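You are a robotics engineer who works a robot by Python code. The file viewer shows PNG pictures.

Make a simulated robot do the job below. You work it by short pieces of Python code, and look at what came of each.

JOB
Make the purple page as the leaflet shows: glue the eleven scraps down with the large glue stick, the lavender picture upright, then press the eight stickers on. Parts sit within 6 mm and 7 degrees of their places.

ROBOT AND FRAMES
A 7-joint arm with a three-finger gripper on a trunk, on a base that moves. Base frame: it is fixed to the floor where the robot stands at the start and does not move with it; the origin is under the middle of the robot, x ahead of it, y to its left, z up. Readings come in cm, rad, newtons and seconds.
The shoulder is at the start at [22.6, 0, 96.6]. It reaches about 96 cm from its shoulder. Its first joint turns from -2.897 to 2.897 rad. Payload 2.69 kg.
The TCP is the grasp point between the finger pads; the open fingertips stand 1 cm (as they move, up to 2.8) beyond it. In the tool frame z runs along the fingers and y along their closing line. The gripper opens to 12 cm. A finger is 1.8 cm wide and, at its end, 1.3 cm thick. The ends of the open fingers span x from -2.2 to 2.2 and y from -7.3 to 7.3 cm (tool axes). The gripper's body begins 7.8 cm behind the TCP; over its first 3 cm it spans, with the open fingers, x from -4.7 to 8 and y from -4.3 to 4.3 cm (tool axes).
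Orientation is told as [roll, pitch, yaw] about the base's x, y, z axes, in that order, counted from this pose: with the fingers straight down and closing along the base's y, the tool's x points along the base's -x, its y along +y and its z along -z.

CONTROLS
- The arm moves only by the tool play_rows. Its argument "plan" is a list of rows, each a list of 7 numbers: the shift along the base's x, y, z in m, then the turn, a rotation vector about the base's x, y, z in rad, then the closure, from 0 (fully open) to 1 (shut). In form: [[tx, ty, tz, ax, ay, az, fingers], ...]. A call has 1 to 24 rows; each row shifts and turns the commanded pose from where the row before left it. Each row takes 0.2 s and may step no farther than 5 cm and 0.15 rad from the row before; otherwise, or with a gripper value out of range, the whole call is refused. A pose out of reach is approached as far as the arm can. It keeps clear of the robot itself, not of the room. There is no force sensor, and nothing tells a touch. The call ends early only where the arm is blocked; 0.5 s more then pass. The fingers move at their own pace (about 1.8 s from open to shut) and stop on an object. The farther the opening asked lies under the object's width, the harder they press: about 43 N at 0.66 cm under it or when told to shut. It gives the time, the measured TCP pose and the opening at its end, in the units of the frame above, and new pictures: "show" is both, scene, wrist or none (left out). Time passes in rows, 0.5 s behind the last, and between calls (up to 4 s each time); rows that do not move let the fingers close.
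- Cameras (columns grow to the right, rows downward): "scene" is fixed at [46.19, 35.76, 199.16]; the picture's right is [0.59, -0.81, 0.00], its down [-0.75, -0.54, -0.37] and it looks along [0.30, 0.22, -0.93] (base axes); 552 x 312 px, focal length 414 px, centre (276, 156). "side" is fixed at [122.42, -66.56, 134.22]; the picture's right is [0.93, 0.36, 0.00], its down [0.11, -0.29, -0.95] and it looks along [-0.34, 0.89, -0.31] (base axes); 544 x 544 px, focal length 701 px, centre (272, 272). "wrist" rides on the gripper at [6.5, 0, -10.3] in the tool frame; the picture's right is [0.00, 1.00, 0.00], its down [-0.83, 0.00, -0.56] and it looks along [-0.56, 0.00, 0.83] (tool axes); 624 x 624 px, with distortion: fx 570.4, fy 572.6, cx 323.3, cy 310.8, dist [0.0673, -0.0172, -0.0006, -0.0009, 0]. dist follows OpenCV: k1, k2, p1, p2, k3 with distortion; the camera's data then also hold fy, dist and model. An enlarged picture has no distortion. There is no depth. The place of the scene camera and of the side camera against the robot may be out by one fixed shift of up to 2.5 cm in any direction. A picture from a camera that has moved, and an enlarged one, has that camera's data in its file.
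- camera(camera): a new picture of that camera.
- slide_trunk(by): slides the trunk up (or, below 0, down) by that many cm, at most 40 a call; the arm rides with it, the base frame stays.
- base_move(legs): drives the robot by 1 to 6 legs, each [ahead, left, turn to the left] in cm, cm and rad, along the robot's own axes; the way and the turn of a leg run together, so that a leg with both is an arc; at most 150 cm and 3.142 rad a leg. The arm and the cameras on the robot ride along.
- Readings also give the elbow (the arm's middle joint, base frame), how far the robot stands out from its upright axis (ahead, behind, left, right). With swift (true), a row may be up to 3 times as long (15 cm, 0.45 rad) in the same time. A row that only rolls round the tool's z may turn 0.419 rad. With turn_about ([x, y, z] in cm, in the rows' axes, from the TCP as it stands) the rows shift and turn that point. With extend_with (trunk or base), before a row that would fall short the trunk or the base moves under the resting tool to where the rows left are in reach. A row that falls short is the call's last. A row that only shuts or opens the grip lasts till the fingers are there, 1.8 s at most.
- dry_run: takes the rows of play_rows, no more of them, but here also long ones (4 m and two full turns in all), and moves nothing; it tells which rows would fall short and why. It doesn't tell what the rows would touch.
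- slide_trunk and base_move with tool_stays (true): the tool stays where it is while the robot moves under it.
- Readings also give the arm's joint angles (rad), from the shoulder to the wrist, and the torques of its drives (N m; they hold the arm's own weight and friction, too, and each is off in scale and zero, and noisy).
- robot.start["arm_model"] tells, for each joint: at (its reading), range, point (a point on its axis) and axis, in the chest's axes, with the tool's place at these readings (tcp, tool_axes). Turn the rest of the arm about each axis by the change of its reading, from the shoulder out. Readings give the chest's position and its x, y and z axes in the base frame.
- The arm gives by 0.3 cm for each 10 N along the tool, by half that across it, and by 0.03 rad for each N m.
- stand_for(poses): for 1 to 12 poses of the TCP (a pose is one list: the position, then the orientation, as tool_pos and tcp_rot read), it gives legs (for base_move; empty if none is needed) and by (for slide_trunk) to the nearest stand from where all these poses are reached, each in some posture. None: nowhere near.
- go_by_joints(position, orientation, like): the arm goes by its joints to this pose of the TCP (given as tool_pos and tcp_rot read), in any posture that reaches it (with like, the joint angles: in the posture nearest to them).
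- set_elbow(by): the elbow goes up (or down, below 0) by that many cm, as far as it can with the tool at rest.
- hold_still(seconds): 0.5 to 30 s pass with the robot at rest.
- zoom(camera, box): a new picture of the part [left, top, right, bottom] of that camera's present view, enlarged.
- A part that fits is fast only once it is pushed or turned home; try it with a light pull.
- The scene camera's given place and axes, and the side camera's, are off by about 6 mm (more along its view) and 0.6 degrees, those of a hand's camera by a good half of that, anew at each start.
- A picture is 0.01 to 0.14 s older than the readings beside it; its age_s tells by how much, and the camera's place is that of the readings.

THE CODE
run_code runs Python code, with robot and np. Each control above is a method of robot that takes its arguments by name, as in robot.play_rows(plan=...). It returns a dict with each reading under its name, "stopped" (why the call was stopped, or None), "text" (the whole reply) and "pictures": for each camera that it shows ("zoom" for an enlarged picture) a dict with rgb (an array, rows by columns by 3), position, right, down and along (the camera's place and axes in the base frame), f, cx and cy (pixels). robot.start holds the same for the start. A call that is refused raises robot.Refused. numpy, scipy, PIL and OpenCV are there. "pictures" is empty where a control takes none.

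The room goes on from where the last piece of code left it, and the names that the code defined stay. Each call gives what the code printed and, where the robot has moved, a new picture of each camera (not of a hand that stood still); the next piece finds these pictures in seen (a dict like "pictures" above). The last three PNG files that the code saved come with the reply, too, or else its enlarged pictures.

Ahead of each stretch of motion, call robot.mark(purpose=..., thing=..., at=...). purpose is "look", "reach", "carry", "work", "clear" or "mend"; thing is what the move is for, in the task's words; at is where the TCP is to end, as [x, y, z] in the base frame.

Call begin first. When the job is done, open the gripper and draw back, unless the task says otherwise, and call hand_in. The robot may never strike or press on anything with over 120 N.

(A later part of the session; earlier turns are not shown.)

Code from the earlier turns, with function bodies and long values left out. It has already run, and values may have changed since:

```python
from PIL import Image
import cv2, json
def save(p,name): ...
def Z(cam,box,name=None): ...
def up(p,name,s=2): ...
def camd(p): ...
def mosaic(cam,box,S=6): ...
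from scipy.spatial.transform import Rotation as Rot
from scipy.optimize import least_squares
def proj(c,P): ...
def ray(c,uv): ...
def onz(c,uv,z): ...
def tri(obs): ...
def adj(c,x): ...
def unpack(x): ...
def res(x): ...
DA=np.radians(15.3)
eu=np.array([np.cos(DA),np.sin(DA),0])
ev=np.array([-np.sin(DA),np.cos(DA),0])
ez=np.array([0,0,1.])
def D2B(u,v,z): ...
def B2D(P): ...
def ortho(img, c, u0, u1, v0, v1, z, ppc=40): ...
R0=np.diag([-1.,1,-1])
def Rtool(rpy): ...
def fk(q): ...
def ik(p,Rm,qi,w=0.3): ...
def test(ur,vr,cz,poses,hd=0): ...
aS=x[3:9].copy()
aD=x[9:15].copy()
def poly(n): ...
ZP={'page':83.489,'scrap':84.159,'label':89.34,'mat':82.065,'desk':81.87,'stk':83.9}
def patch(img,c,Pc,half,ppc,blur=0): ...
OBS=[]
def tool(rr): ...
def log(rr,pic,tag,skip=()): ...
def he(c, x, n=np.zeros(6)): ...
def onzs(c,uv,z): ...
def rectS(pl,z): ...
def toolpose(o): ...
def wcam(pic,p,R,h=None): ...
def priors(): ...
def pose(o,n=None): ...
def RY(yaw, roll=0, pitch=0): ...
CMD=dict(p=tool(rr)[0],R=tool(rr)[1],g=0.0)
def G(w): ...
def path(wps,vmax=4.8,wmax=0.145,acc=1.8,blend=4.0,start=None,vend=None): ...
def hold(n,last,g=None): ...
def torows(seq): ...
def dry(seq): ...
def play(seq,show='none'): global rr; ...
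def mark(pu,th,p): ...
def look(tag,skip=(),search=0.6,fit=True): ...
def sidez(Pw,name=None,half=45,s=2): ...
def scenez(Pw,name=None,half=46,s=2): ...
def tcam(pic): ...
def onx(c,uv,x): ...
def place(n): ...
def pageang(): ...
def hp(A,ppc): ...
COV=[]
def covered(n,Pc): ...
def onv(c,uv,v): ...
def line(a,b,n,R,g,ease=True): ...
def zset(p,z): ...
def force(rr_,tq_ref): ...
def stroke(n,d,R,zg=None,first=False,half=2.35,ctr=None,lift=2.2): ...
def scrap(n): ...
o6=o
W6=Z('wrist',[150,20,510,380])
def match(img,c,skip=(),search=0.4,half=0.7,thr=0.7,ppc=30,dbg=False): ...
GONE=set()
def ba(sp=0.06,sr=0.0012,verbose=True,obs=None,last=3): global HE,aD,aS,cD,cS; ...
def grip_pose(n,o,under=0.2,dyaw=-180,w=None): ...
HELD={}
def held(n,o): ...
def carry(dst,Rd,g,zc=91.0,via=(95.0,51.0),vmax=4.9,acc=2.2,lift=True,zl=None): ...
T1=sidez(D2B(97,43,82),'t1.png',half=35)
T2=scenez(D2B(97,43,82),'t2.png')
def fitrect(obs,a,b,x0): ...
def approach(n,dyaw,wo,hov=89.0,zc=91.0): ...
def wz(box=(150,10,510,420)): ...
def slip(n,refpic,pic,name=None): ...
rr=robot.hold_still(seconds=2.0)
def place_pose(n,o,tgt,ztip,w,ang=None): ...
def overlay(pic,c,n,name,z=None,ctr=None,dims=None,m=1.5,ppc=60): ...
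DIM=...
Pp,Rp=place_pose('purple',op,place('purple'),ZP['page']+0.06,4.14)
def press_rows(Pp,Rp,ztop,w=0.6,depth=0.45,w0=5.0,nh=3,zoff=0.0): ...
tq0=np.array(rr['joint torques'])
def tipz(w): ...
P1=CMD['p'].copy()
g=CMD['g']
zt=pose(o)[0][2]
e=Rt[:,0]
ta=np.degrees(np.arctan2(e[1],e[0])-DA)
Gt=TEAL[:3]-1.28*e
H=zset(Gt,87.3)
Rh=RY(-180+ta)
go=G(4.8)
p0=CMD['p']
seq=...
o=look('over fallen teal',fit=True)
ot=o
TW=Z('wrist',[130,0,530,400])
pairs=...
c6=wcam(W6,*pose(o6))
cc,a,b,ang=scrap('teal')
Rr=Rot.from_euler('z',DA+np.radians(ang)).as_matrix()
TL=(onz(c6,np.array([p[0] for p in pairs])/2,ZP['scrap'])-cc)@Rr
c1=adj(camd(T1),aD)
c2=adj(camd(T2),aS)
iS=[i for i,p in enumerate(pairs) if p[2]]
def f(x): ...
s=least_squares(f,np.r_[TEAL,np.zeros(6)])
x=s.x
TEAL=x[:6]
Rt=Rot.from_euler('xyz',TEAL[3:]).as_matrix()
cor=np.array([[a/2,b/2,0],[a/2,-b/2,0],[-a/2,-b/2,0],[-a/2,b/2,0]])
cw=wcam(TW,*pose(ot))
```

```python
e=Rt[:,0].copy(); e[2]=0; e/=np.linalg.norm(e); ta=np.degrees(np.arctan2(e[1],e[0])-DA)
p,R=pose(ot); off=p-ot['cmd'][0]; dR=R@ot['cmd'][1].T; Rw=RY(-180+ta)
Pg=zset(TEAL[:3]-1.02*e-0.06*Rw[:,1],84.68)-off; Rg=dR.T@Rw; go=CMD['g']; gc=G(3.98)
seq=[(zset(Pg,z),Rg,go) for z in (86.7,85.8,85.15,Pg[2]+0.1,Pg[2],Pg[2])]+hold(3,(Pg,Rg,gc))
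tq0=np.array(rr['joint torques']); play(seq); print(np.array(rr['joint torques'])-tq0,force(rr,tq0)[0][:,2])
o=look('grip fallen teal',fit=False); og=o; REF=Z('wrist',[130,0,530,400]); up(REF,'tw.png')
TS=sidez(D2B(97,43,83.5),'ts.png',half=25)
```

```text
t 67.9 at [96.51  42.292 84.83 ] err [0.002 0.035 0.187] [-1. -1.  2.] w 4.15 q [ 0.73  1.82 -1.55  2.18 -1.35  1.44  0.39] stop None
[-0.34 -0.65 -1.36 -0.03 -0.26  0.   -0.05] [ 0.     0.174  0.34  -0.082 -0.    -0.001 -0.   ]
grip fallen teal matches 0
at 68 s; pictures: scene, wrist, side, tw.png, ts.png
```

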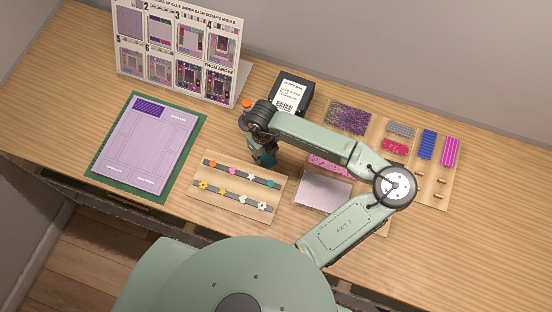

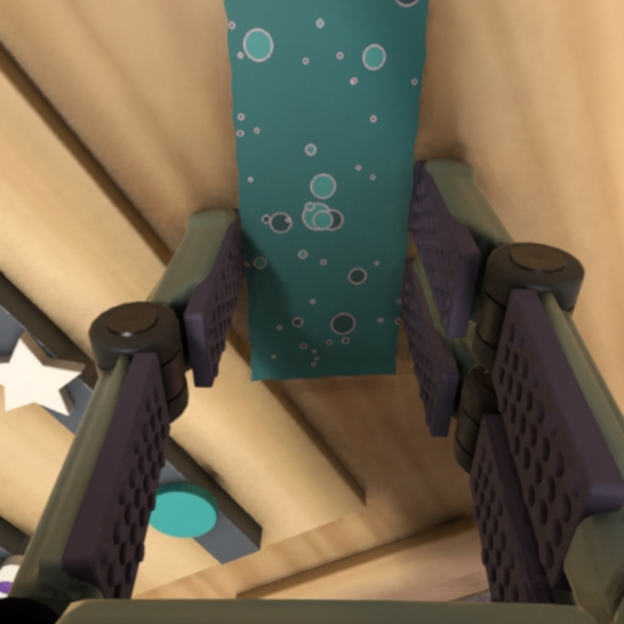

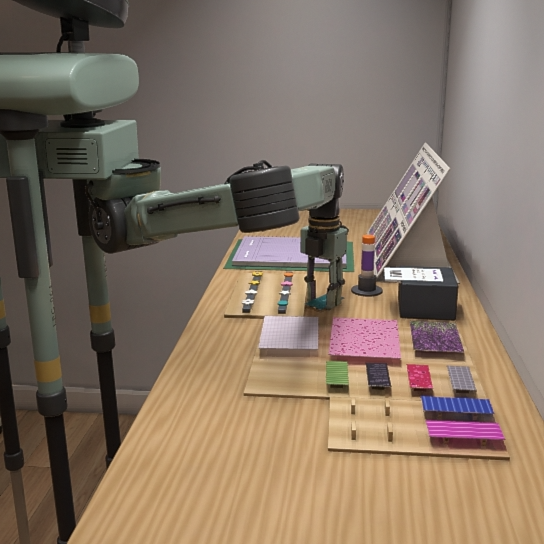

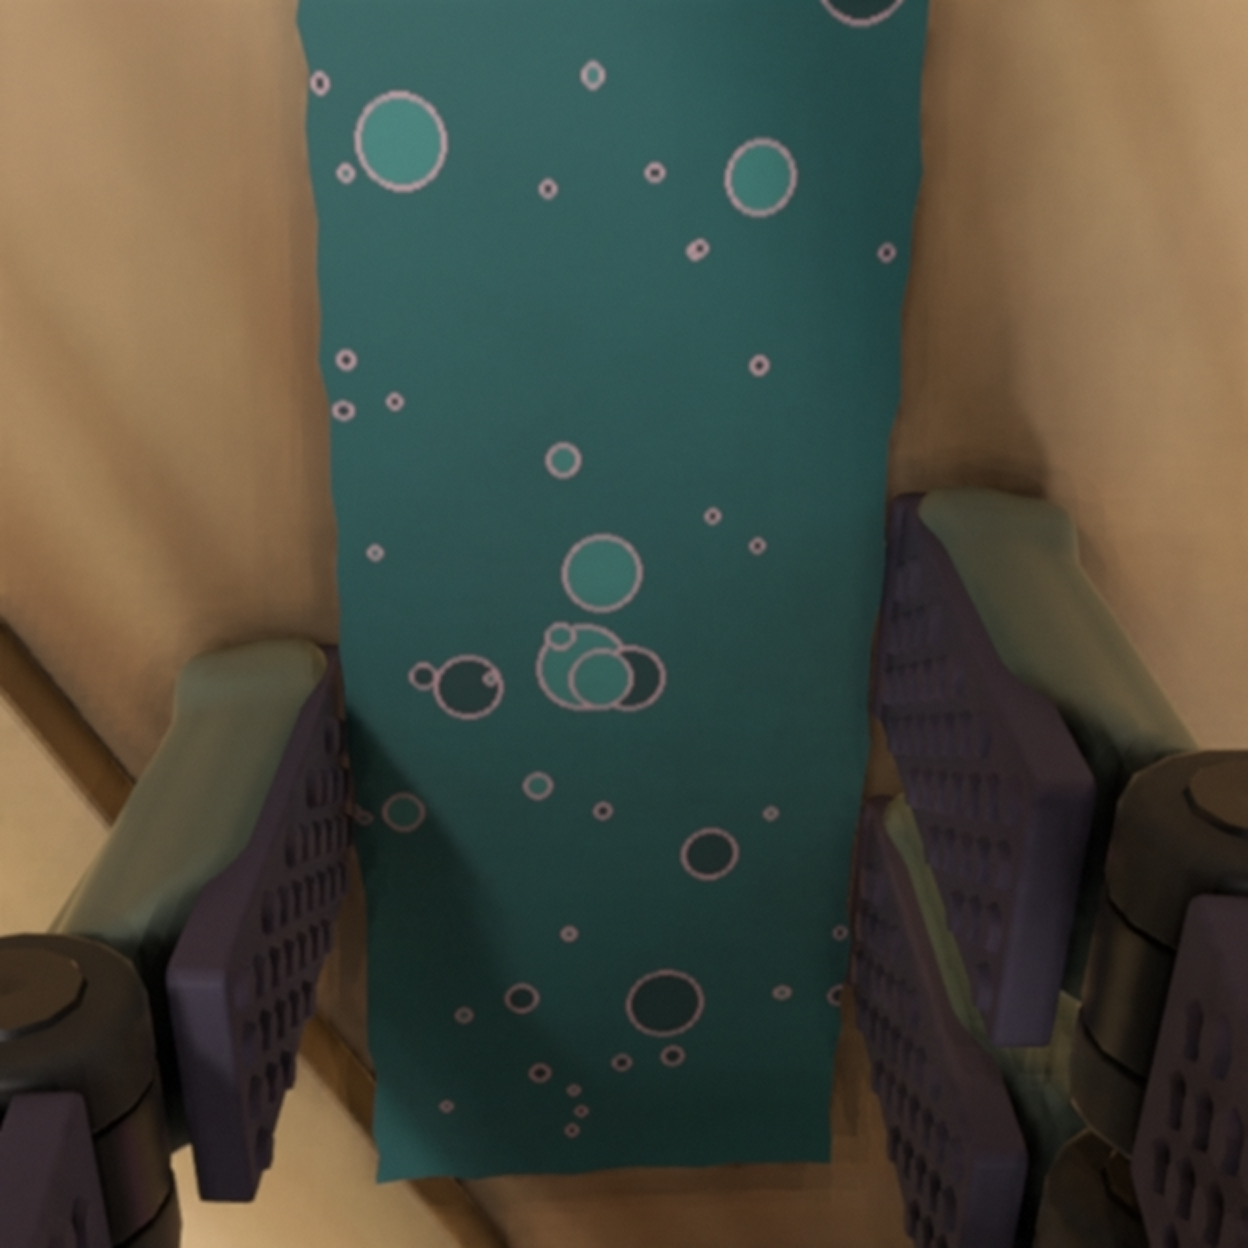

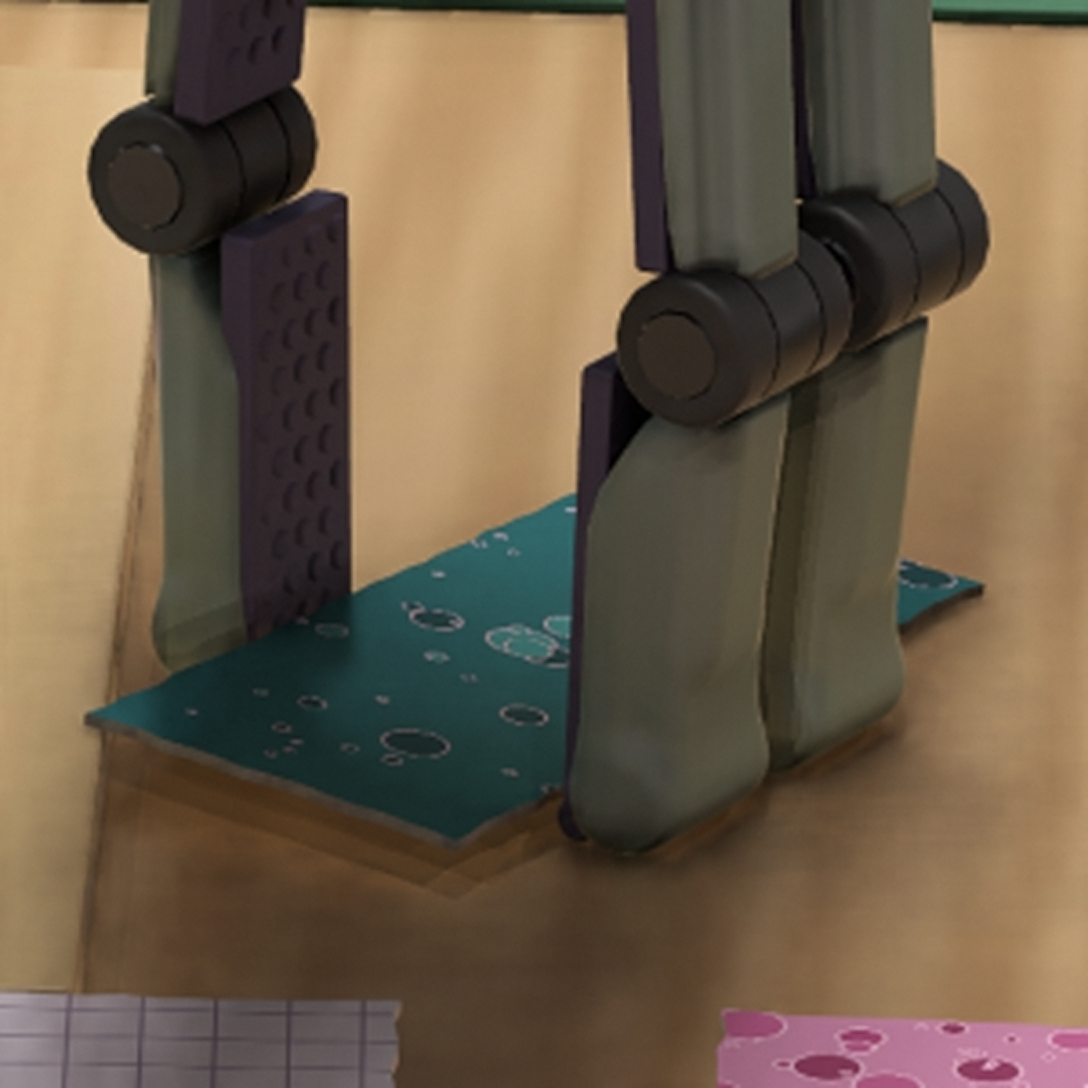

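```python
uv=np.array([(400,141),(760,177),(547,188),(655,172),(886,252),(345,359),(759,365),(562,460),(602,572),(468,686),(403,812),(709,853),(665,1003),(522,998),(446,1107),(572,1130),(781,992),(375,552)])/2
ct=tcam(REF)
s=least_squares(lambda x:(proj(ct,x[:3]+TL@(Rot.from_rotvec(x[3:]).as_matrix()@np.diag([1.,-1,-1])).T)-uv).ravel(),[1,0,2.3,0,0,0]); print(s.x[:3],np.degrees(s.x[3:]),np.abs(s.fun).max())
HELD['teal']=dict(c=s.x[:3],R=Rot.from_rotvec(s.x[3:]).as_matrix()@np.diag([1.,-1,-1])@R0,a=9.95,b=4.12)
L1=zset(Pg,86.4)-1.0*eu+1.0*ev
play(path([(zset(Pg,86.0),Rg,gc),(L1,Rg,gc)],acc=0.8,blend=0.4))
A1=Z('wrist',[130,0,530,400]); slip('teal',REF,A1)
```

```text
[ 0.997 -0.013  2.363] [ 5.517 -2.67  -0.167] 0.4327953205649919
t 69.0 at [95.522 43.226 86.41 ] err [ 0.013 -0.031  0.01 ] [-1. -1.  2.] w 4.15 q [ 0.71  1.84 -1.51  2.19 -1.31  1.46  0.42] stop None
slip cm [ 0.  0. -0.] deg [-0.  0.  0.] n 60 res 0.01
at 69 s; pictures: scene, wrist, side, 179_zoom.png
```

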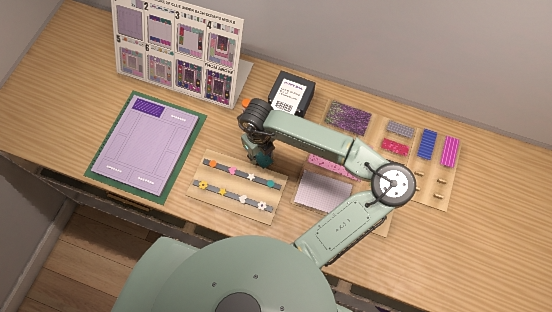

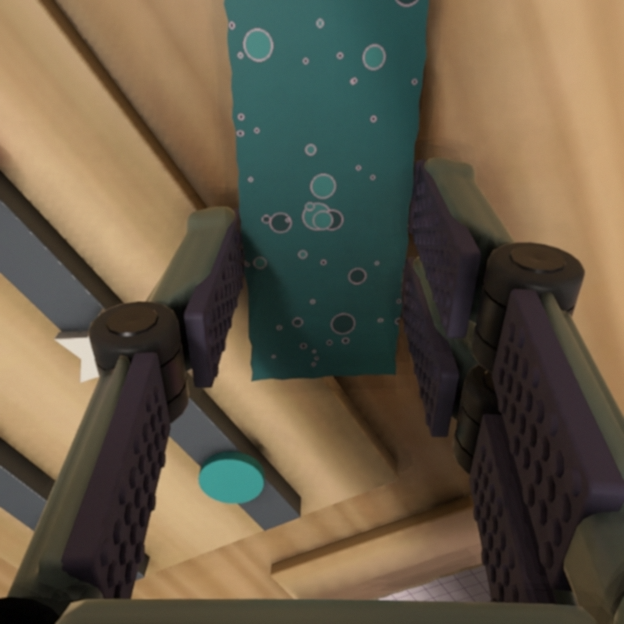

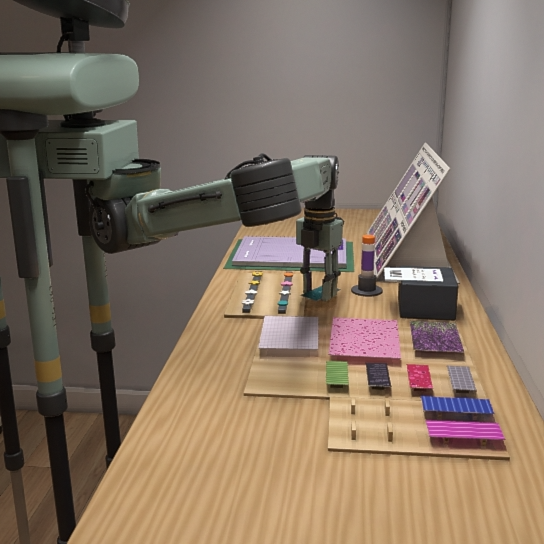

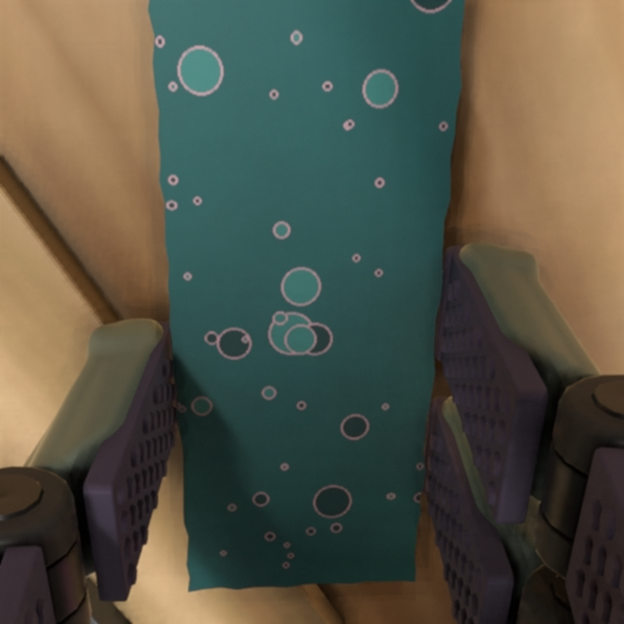

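```python
PA=pageang(); H=zset(place('teal')-1.0*ev,87.5)
seq=path([(D2B(95.5,48,87.5),RY(-119),gc),(D2B(95.7,60,87.7),RY(-113),gc),(H,RY(-90+PA),gc)],vmax=4.2,acc=1.3,blend=4); dry(seq)
mark('carry','teal scrap',zset(H,86.4)); play(seq)
o=look('teal over page'); op=o; print(B2D(pose(o)[0]-CMD['p']))
A3=Z('wrist',[130,0,530,400]); 
print(rr['gripper_width'])
if rr['gripper_width']>4.08: slip('teal',REF,A3)
```

```text
11 rows: every row is in reach
t 71.6 at [98.606 71.401 87.72 ] err [-0.084 -0.063  0.22 ] [-3.  2.  1.] w 4.15 q [-0.13  1.8  -1.62  1.44 -1.34  1.55 -0.03] stop None
teal over page matches 3
rms 0.402 HE [ 0.256 -0.077 -0.225] [-1.794 -1.36  11.883] Z [83.53  84.252 89.502 84.015] 0.028
  purple laid 13 [-0.006  0.009 -0.04 ] [0.596 0.355 0.864]
  purple press 10 [ 0.025 -0.054 -0.092] [ 0.661  0.044 -0.147]
  purple drag 9 [-0.005  0.056  0.003] [0.172 0.23  0.408]
[-0.165  0.005  0.149]
4.15
slip cm [ 0.001 -0.     0.   ] deg [ 0.02 -0.01 -0.01] n 60 res 0.02
at 72 s; pictures: scene, wrist, side, 184_zoom.png
```

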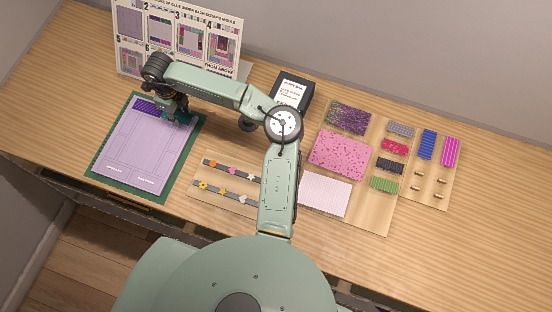

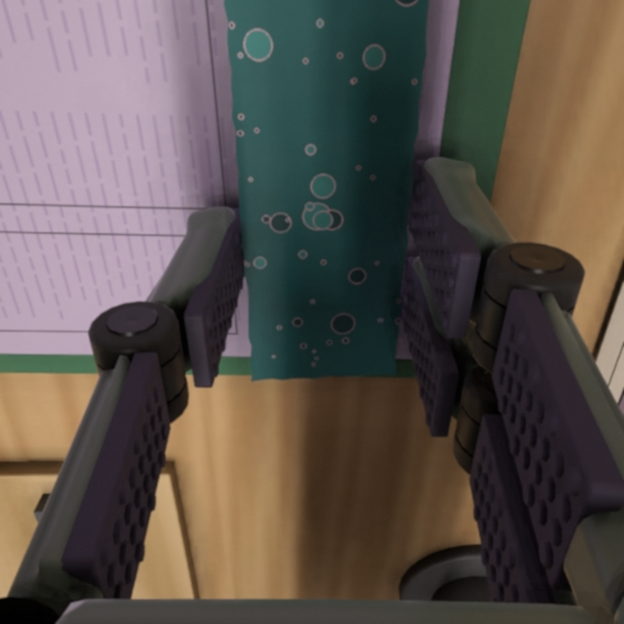

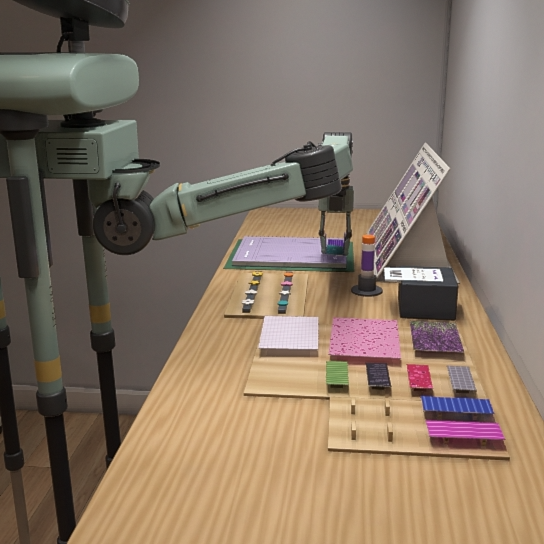

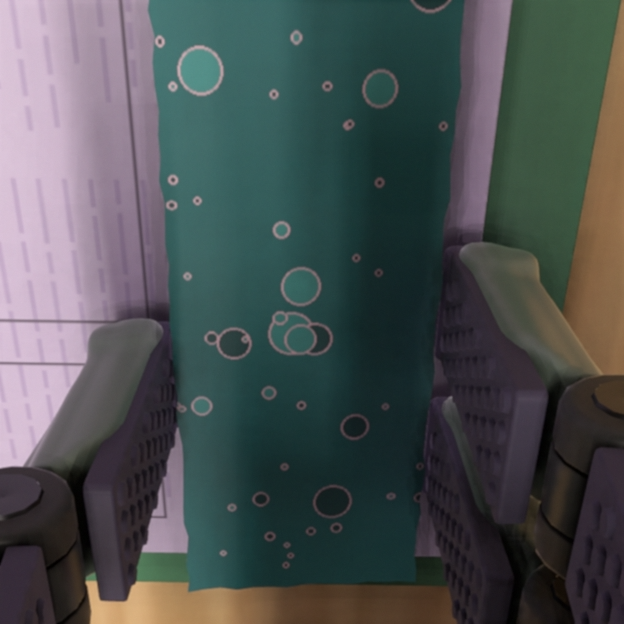

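```python
def measure(pic,c,n,z=None,ctr=None,dims=None,rng=0.55,ang=None):
    ctr=B2D(place(n)) if ctr is None else ctr; a,b=dims or DIM[n]; z=ZP['page']+0.12 if z is None else z
    t=np.radians(pageang() if ang is None else ang); e1=np.array([np.cos(t),np.sin(t)]); e2=np.array([-np.sin(t),np.cos(t)])
    img=np.log(pic['rgb'].astype(np.float32)+15); S=np.arange(-rng-0.2,rng+0.2,0.02); A=[];B=[]
    k=np.r_[np.ones(7),0,-np.ones(7)]/7
    for nn,tt,h,l in((e1,e2,a/2,b/2),(-e1,e2,a/2,b/2),(e2,e1,b/2,a/2),(-e2,e1,b/2,a/2)):
        for s_ in np.linspace(-l+0.5,l-0.5,int(l*4)):
            q=ctr[:2]+nn*h+tt*s_; pr=0
            for ds in(-0.08,0,0.08):
                pts=q+tt*ds+S[:,None]*nn; uv=(proj(c,pts[:,:1]*eu+pts[:,1:]*ev+z*ez)-0.5).astype(np.float32)
                if uv.min()<1 or uv[:,0].max()>img.shape[1]-2 or uv[:,1].max()>img.shape[0]-2: pr=None; break
                pr=pr+cv2.remap(img,uv[None,:,0],uv[None,:,1],cv2.INTER_LINEAR)[0]/3
            if pr is None: continue
            gr=np.sqrt(sum(np.convolve(pr[:,ch],k,'valid')**2 for ch in range(3))); j=gr.argmax()
            if gr[j]<0.15 or j in(0,len(gr)-1): continue
            r_=q-ctr[:2]; A.append([nn[0],nn[1],-nn[0]*r_[1]+nn[1]*r_[0]]); B.append(S[j+7]+0.02)
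    A=np.array(A);B=np.array(B)
    s=least_squares(lambda x:A@x-B,np.zeros(3),loss='cauchy',f_scale=0.04)
    print('%s off: du %.2f dv %.2f cm, %.1f deg (inliers %d/%d)'%(n,s.x[0],s.x[1],np.degrees(s.x[2]),(np.abs(s.fun)<0.08).sum(),len(B)))
    return np.array([s.x[0],s.x[1],np.degrees(s.x[2])])
measure(OBS[-5]['pic'],OBS[-5]['c'],'purple') if OBS[-5]['tag'].startswith('purple') else None
def press_rows(Pp,Rp,Pc,zc,w0,w=0.6,depth=0.6,nh=4):
    g=G(w); ncl=max(1,int(np.ceil((w0-w)/1.33))-1); top=max(Pp[2],zc)+0.85
    seq=[(zset(Pp,top-0.3),Rp,G(w0))]+[(zset(Pp+(Pc-Pp)*(k+1)/ncl,top),Rp,g) for k in range(ncl)]
    return seq+[(zset(Pc,zc+0.4),Rp,g),(zset(Pc,zc-depth*0.4),Rp,g)]+[(zset(Pc,zc-depth),Rp,g)]*nh
def lay(n,op,wo,ztip,zsurf,tgt=None,depth=0.55,tol=0.3,cover=True,name=None):
    tgt=place(n) if tgt is None else tgt; gc=CMD['g']
    Pp,Rp=place_pose(n,op,tgt,ztip,rr['gripper_width'])
    play(path([(Pp,Rp,gc)],acc=0.6)+hold(1,(Pp,Rp,gc))+hold(2,(Pp,Rp,G(wo))))
    if cover: COV.append((B2D(tgt),DIM[n][0]/2,DIM[n][1]/2))
    o=look(n+' laid',fit=True)
    overlay(o['pic'],o['c'],n,'ov_%s.png'%n,z=zsurf,ctr=B2D(tgt)); m=measure(o['pic'],o['c'],n,z=zsurf,ctr=B2D(tgt))
    if max(abs(m[0]),abs(m[1]))>tol or abs(m[2])>3: raise RuntimeError('not true')
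    off=pose(op)[0]-op['cmd'][0]
    seq=press_rows(Pp,Rp,tgt-off,zsurf+2.71-off[2],wo,depth=depth); tq0=np.array(rr['joint torques'])
    mark('work','press the %s scrap down'%(name or n),seq[-1][0]); play(seq)
    J,d=force(rr,tq0); print('press N',-(J[1:4,2]@d[1:4])/(J[1:4,2]@J[1:4,2]))
    o=look(n+' pressed',fit=False); return o
op['n']=np.r_[op['cmd'][0]+D2B(-0.13,-0.03,0.06)-op['p0'],0,0,0]
o=lay('teal',op,5.0,ZP['page']+0.2,ZP['page']+0.12)
```

```text
purple off: du 0.00 dv -0.08 cm, -0.6 deg (inliers 23/41)
t 73.3 at [98.782 71.477 86.47 ] err [-0.054 -0.021  0.   ] [ 3. -1. -0.] w 5.06 q [-0.12  1.79 -1.63  1.45 -1.35  1.53 -0.02] stop None
teal laid matches 2
rms 0.402 HE [ 0.257 -0.078 -0.225] [-1.735 -1.389 11.899] Z [83.526 84.248 89.498 84.011] 0.028
  purple laid 13 [-0.006  0.009 -0.04 ] [0.596 0.355 0.864]
  purple press 10 [ 0.025 -0.054 -0.092] [ 0.661  0.043 -0.146]
  purple drag 9 [-0.006  0.057  0.003] [0.172 0.229 0.408]
teal off: du 0.07 dv -0.03 cm, 0.2 deg (inliers 37/42)
t 75.4 at [98.78  72.494 86.25 ] err [-0.039 -0.002  0.496] [ 4. -4.  1.] w 0.0 q [-0.15  1.78 -1.64  1.42 -1.36  1.53 -0.02] stop None
press N 9.79493287467043
teal pressed matches 6
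at 75 s; pictures: scene, wrist, side, ov_teal.png
```

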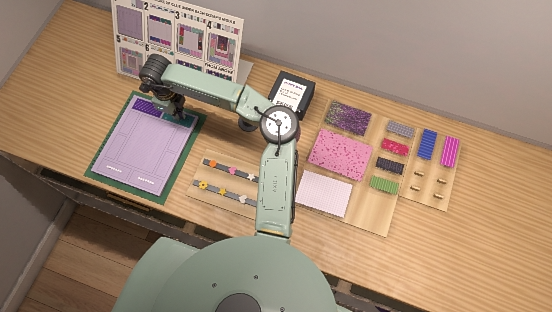

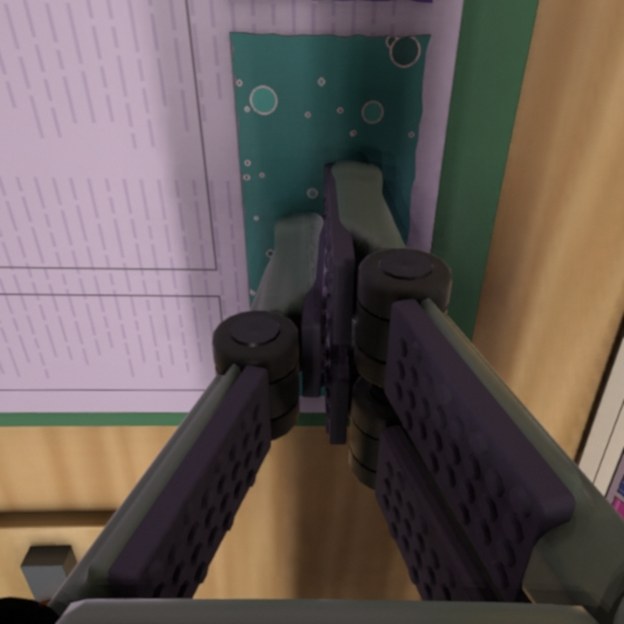

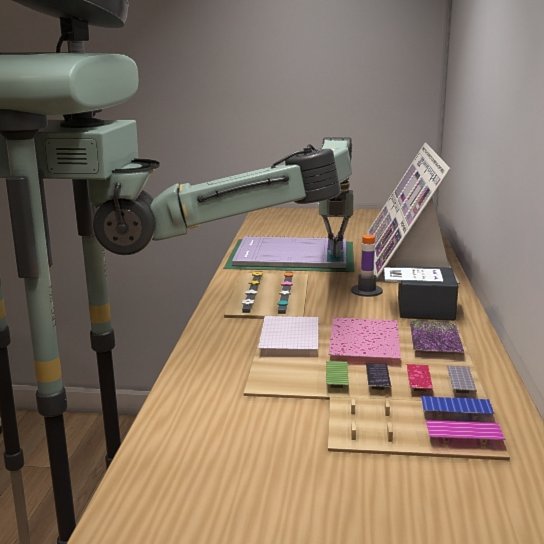

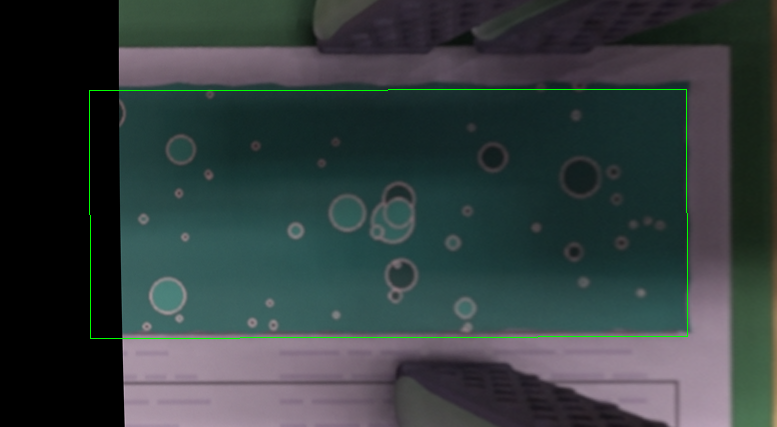

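```python
def fit_rows(fn,**k):
    for v,a in ((4.6,1.6),(4.8,1.8),(4.95,2.2),(4.98,3.0)):
        s=fn(vmax=v,acc=a,**k)
        if len(s)<=24: break
    return s
def reach_scrap(n,dyaw,wo,hov=88.8,name=None):
    c,a,b,ang=scrap(n); H=zset(c,hov-2.75+tipz(wo))
    seq=fit_rows(lambda **k:carry(H,RY(dyaw+ang),G(wo),zc=90.0,zl=88.8,via=(97.0,51),**k)); seq[0]=(seq[0][0],seq[0][1],CMD['g'])
    if 'every row' not in dry(seq): raise RuntimeError('reach')
    mark('reach','%s scrap'%(name or n),zset(H,86.3)); play(seq)
    o=look('over '+n); print('off',B2D(pose(o)[0]-CMD['p'])); return o
def grip_scrap(n,oh,dyaw,ask,under=0.55):
    global REF
    Pg,Rg,w=grip_pose(n,oh,under=under,dyaw=dyaw); go=CMD['g']; gc=G(ask)
    play(path([(Pg,Rg,go)],acc=0.9)+hold(3,(Pg,Rg,gc)))
    o=look('grip '+n,skip=(n,),fit=False)
    if len(o['m'])<5: o['n']=np.r_[CMD['p']+pose(oh)[0]-oh['cmd'][0]-o['p0'],Rot.from_matrix(pose(oh)[1]@oh['cmd'][1].T@CMD['R']@o['R0'].T).as_rotvec()]
    else: ba(verbose=False)
    held(n,o); GONE.add(n); REF=wz((130,0,530,430))
    # where the scrap sits in the hand, from its edges
    c,a,b,ang=scrap(n); p,R=pose(o); m=measure(o['pic'],wcam(o['pic'],p,R),n,z=ZP['scrap'],ctr=B2D(c),dims=(a,b),ang=ang)
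    if max(abs(m[0]),abs(m[1]))<0.3 and abs(m[2])<1.5: HELD[n]['c']=HELD[n]['c']+(m[0]*eu+m[1]*ev)@R
    print('held',HELD[n]['c'],'w',rr['gripper_width'])
    if rr['gripper_width']<ask+0.08: raise RuntimeError('no grip')
    return o
def carry_scrap(n,yaw,tgt=None,hov=87.8,name=None):
    tgt=place(n) if tgt is None else tgt
    Rd=RY(yaw+pageang()); H=zset(tgt-Rd@HELD[n]['c'],hov-2.8+tipz(rr['gripper_width'])); w0=rr['gripper_width']
    seq=fit_rows(lambda **k:carry(H,Rd,CMD['g'],zc=90.0,zl=88.8,via=(97.0,51),**k))
    if 'every row' not in dry(seq): raise RuntimeError('reach')
    mark('carry','%s scrap'%(name or n),H-[0,0,1.4]); play(seq)
    o=look(n+' over page'); print('off',B2D(pose(o)[0]-CMD['p']))
    if rr['gripper_width']<w0-0.1: raise RuntimeError('lost')
    x=slip(n,REF,wz((130,0,530,430)))
    if np.abs(x[:3]).max()>0.15: raise RuntimeError('slipped')
    return o
oh=reach_scrap('blue',-180,5.6)
og=grip_scrap('blue',oh,-180,3.95)
```

```text
22 rows: every row is in reach
t 80.2 at [117.512  -3.347  88.63 ] err [ 0.17   0.112 -0.147] [2. 1. 5.] w 5.57 q [ 1.01  1.77 -1.63  1.03 -1.37  1.62  0.01] stop None
over blue matches 6
rms 0.4 HE [ 0.256 -0.077 -0.225] [-1.724 -1.378 11.878] Z [83.519 84.24  89.491 84.003] 0.028
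  purple drag 9 [-0.003  0.054 -0.   ] [0.188 0.227 0.406]
  teal pressed 6 [-0.019  0.022  0.005] [0.137 0.117 0.417]
  over blue 6 [-0.014  0.013  0.055] [-0.16   0.195 -0.567]
off [ 0.063  0.019 -0.027]
t 82.4 at [117.314  -3.5    86.38 ] err [ 0.034 -0.02  -0.018] [-1.  3. -2.] w 4.17 q [ 1.02  1.74 -1.65  1.06 -1.39  1.59  0.03] stop None
grip blue matches 2
in tool [-0.001  0.001  2.131] yaw off 179.99803000974256
blue off: du 0.05 dv 0.01 cm, 0.0 deg (inliers 29/44)
held [ 0.046 -0.011  2.131] w 4.17
at 82 s; pictures: scene, wrist, side, 196_zoom.png
```

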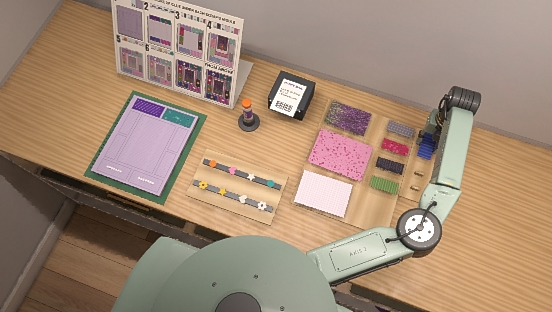

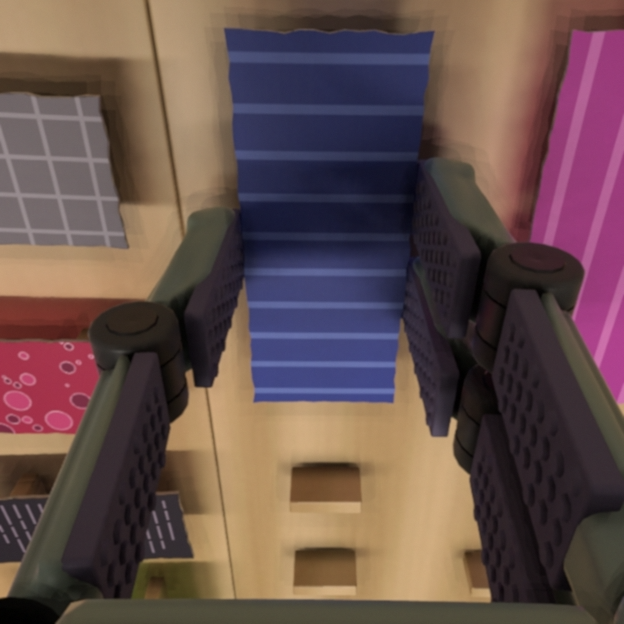

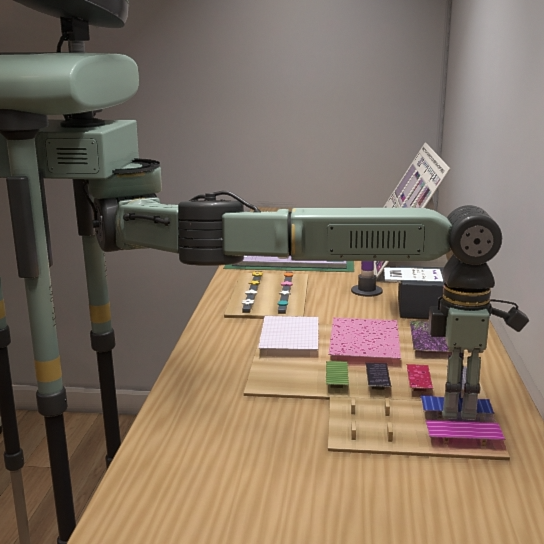

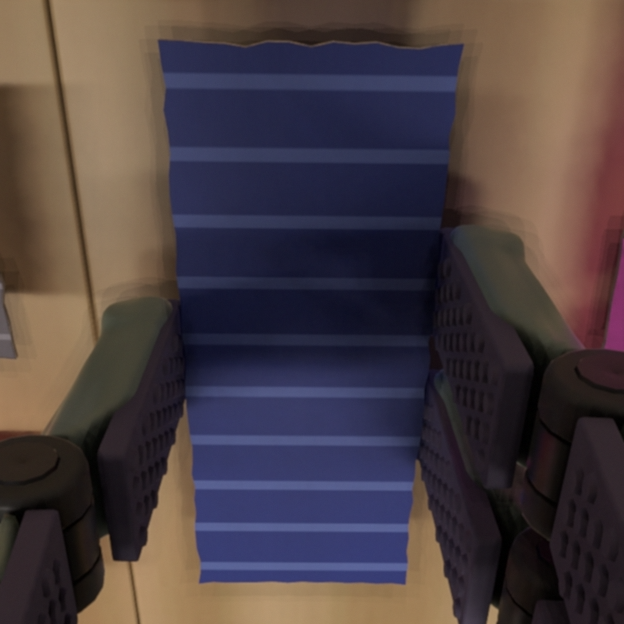

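```python
op=carry_scrap('blue',-90)
o=lay('blue',op,5.0,ZP['page']+0.13,ZP['page']+0.12,depth=0.6)
```

```text
24 rows: every row is in reach
t 87.6 at [76.337 82.926 87.83 ] err [ 0.059 -0.012  0.03 ] [ 0.  3. -4.] w 4.17 q [-0.54  1.84 -1.65  1.48 -1.3   1.51  0.43] stop None
blue over page matches 10
rms 0.399 HE [ 0.257 -0.08  -0.223] [-1.607 -1.446 11.984] Z [83.522 84.243 89.493 84.006] 0.028
  teal pressed 6 [-0.018  0.022  0.004] [0.136 0.116 0.412]
  over blue 6 [-0.014  0.013  0.054] [-0.167  0.183 -0.6  ]
  blue over page 10 [-0.013  0.003  0.002] [-0.495  0.015  0.816]
off [-0.041 -0.018 -0.006]
slip cm [ 0.033 -0.087 -0.099] deg [ 9.08 -2.53  4.08] n 118 res 4.72
t 89.1 at [76.352 82.942 86.53 ] err [ 0.031 -0.013  0.072] [-4.  4.  3.] w 5.07 q [-0.55  1.82 -1.67  1.48 -1.31  1.5   0.42] stop None
blue laid matches 16
rms 0.4 HE [ 0.256 -0.079 -0.227] [-1.815 -1.405 12.003] Z [83.527 84.248 89.498 84.011] 0.028
  over blue 6 [-0.014  0.014  0.056] [-0.165  0.204 -0.606]
  blue over page 10 [-0.02   0.004  0.006] [-0.549  0.014  0.835]
  blue laid 16 [ 0.051 -0.001 -0.054] [0.656 0.339 0.037]
blue off: du -0.02 dv -0.01 cm, 0.6 deg (inliers 30/44)
t 91.2 at [76.277 82.932 86.39 ] err [-0.036 -0.069  0.637] [2. 2. 3.] w 0.66 q [-0.55  1.82 -1.67  1.48 -1.32  1.5   0.42] stop None
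press N 13.009028912428635
blue pressed matches 5
at 91 s; pictures: scene, wrist, side, ov_blue.png
```

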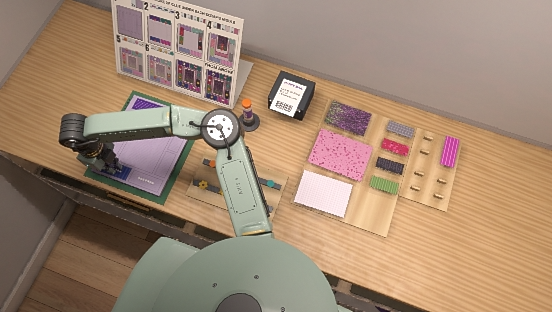

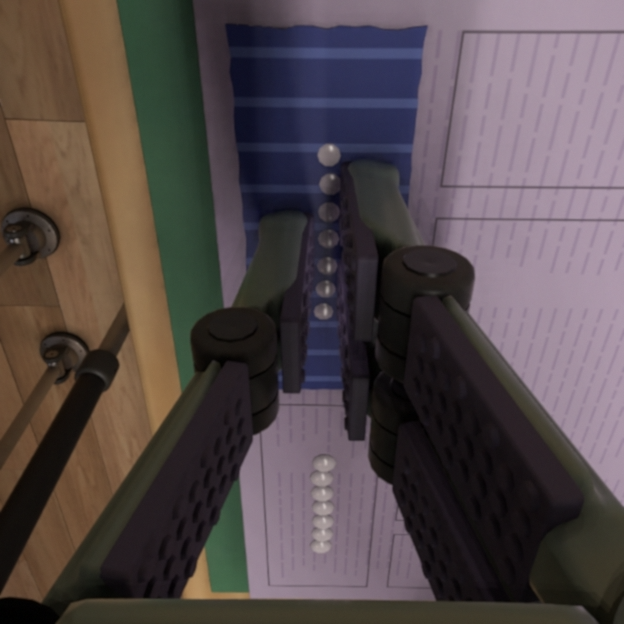

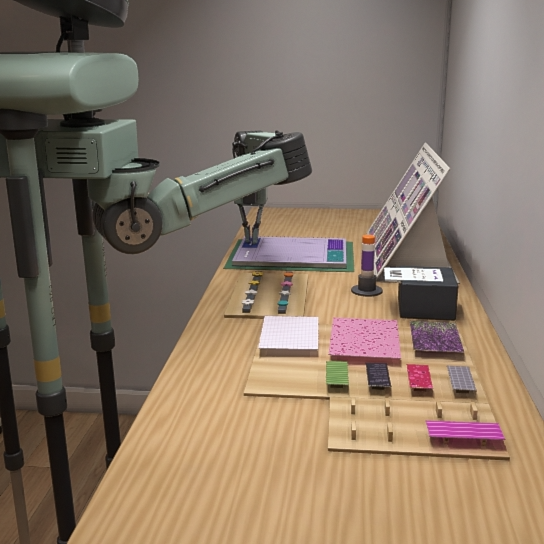

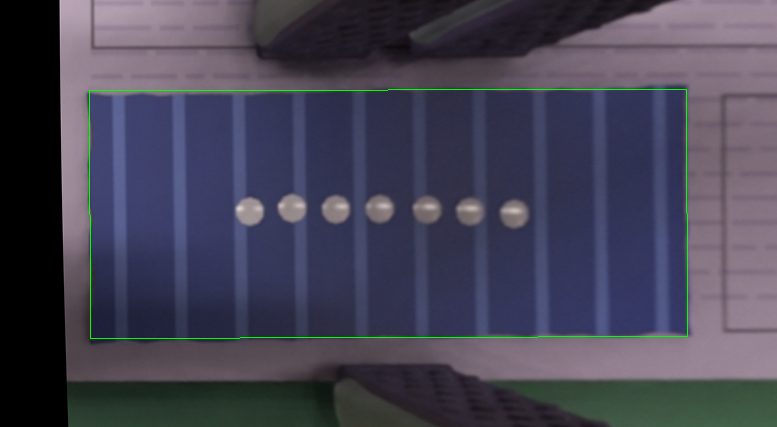

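```python
a=sidez(place('blue')-3*ev,None,half=22); b=sidez(place('purple')-4*ev,None,half=22)
Image.fromarray(cv2.resize(np.hstack([a['rgb'],b['rgb']]),None,fx=1.7,fy=1.7,interpolation=cv2.INTER_CUBIC)).save('cmp.png')
a=Z('wrist',[240,130,420,340]); b=Z('wrist',[240,410,420,590])
Image.fromarray(np.clip(np.hstack([a['rgb'],b['rgb']])*1.3,0,255).astype(np.uint8)).save('cmp2.png')
a=scenez((place('purple')+place('teal'))/2,None); b=scenez((place('blue')+place('magenta'))/2,None)
Image.fromarray(cv2.resize(np.vstack([a['rgb'],b['rgb']]),None,fx=2,fy=2,interpolation=cv2.INTER_CUBIC)).save('cmp3.png')
```

```text
at 91 s; pictures: cmp.png, cmp2.png, cmp3.png
```

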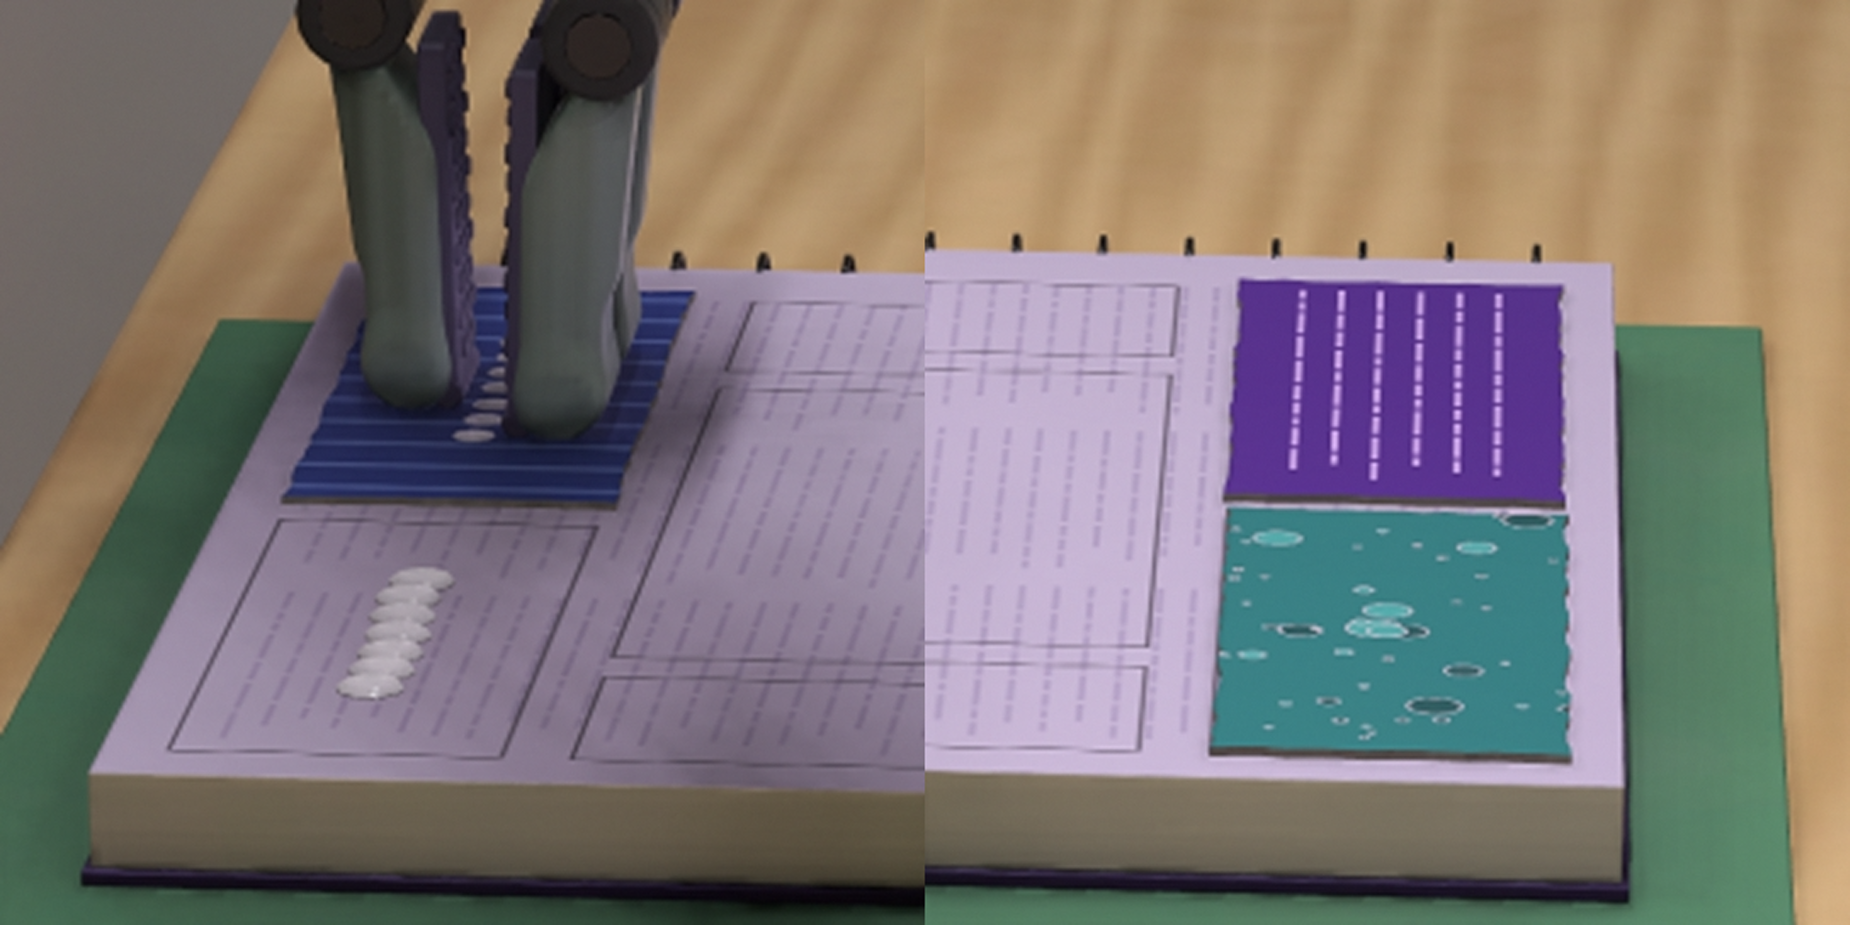

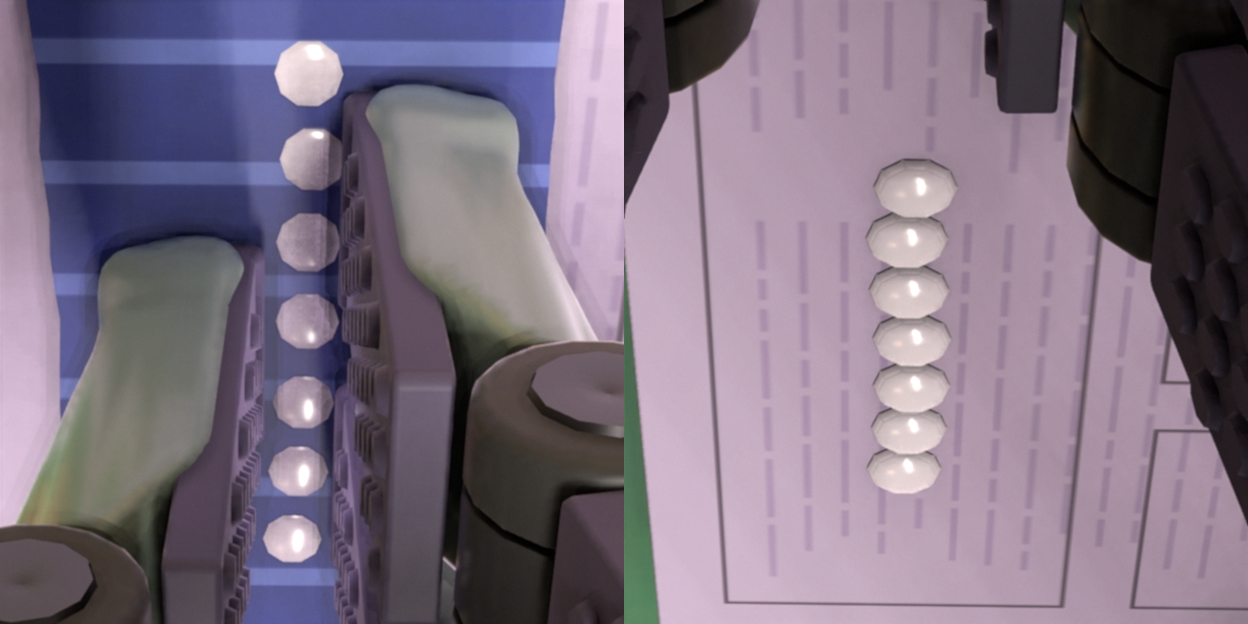

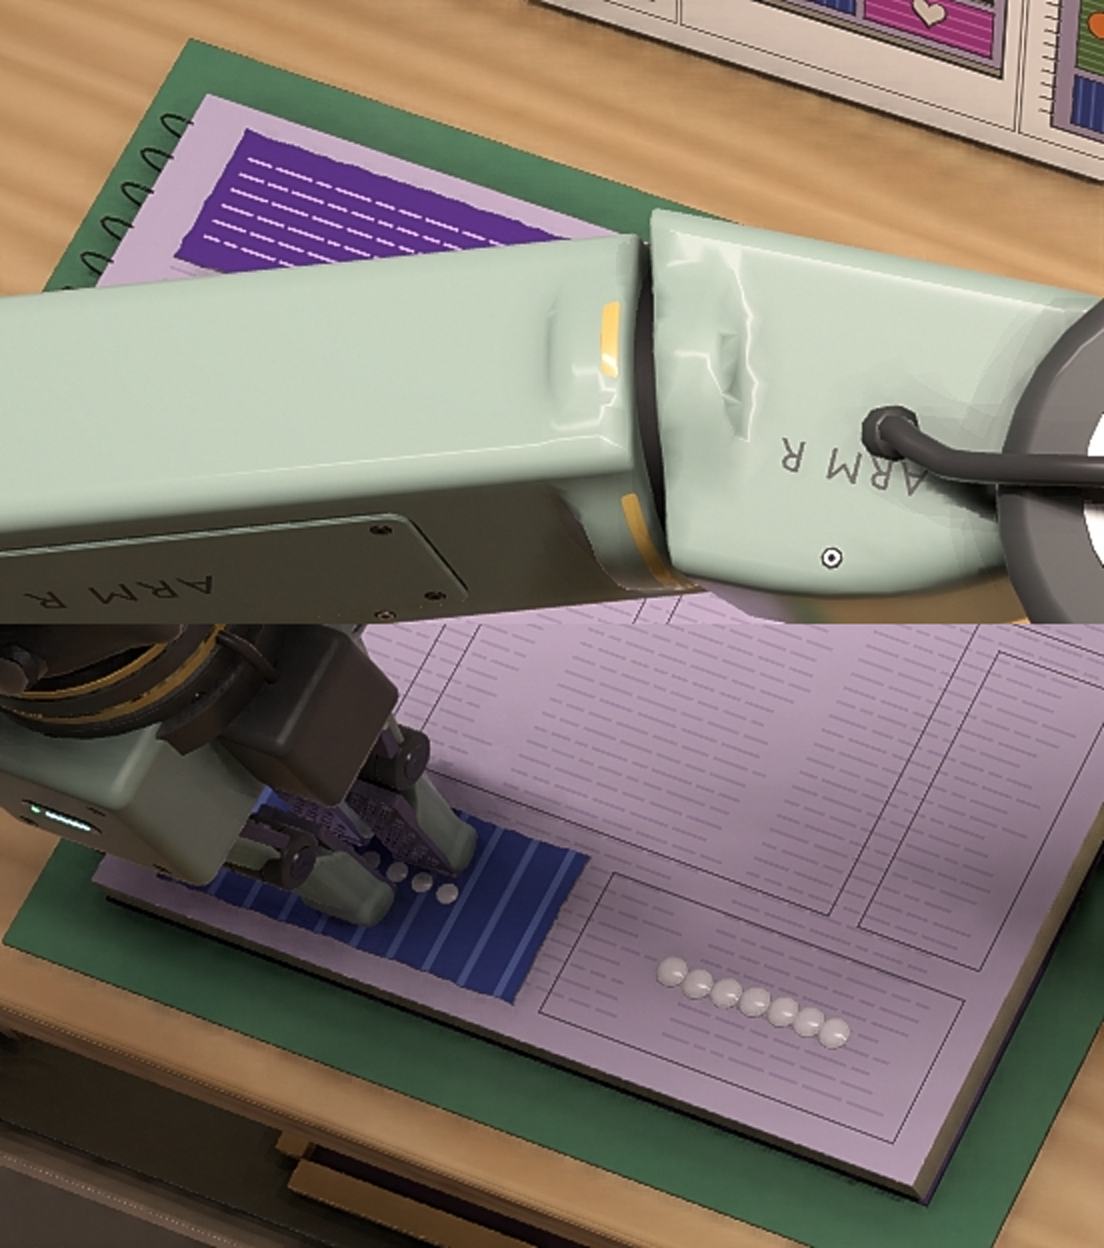

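```python
ba(verbose=False); o=OBS[-1]; m0=measure(o['pic'],o['c'],'blue')
P1=CMD['p'].copy(); Rp=CMD['R']; g=CMD['g']; zt=P1[2]+0.6; tqp=np.array(rr['joint torques']); tq0=OBS[-2]['tq']
Pz=zset(P1,zt-0.2)
seq=[(Pz,Rp,g)]+line(Pz,Pz-0.8*eu,4,Rp,g)
mark('work','try the blue scrap with a light pull',seq[-1][0]); play(seq)
J,d=force(rr,tq0); print('F',B2D(-np.linalg.lstsq(J[:6],d[:6],rcond=None)[0]),d)
o=look('blue drag',fit=True); print(B2D(pose(o)[0]))
m=measure(o['pic'],o['c'],'blue',rng=0.9); overlay(o['pic'],o['c'],'blue','ov.png')
```

```text
blue off: du -0.03 dv 0.01 cm, 0.5 deg (inliers 24/43)
t 92.5 at [75.741 82.83  86.36 ] err [ 0.228 -0.171  0.207] [1. 1. 1.] w 0.6 q [-0.55  1.82 -1.67  1.5  -1.31  1.5   0.44] stop None
F [ 2.431 -0.537  5.717] [-1.5  -2.52 -1.89  1.35  0.57 -0.27  0.03]
blue drag matches 5
rms 0.405 HE [ 0.261 -0.079 -0.228] [-1.854 -1.486 12.109] Z [83.529 84.249 89.5   84.012] 0.027
  blue laid 16 [ 0.044 -0.003 -0.052] [ 0.641  0.339 -0.007]
  blue pressed 5 [ 0.001 -0.043 -0.045] [0.166 0.108 0.467]
  blue drag 5 [0.067 0.07  0.011] [-0.011 -0.116  0.311]
[75.714 82.934 86.372]
blue off: du -0.37 dv 0.01 cm, 4.2 deg (inliers 16/42)
at 93 s; pictures: scene, wrist, side, ov.png
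```

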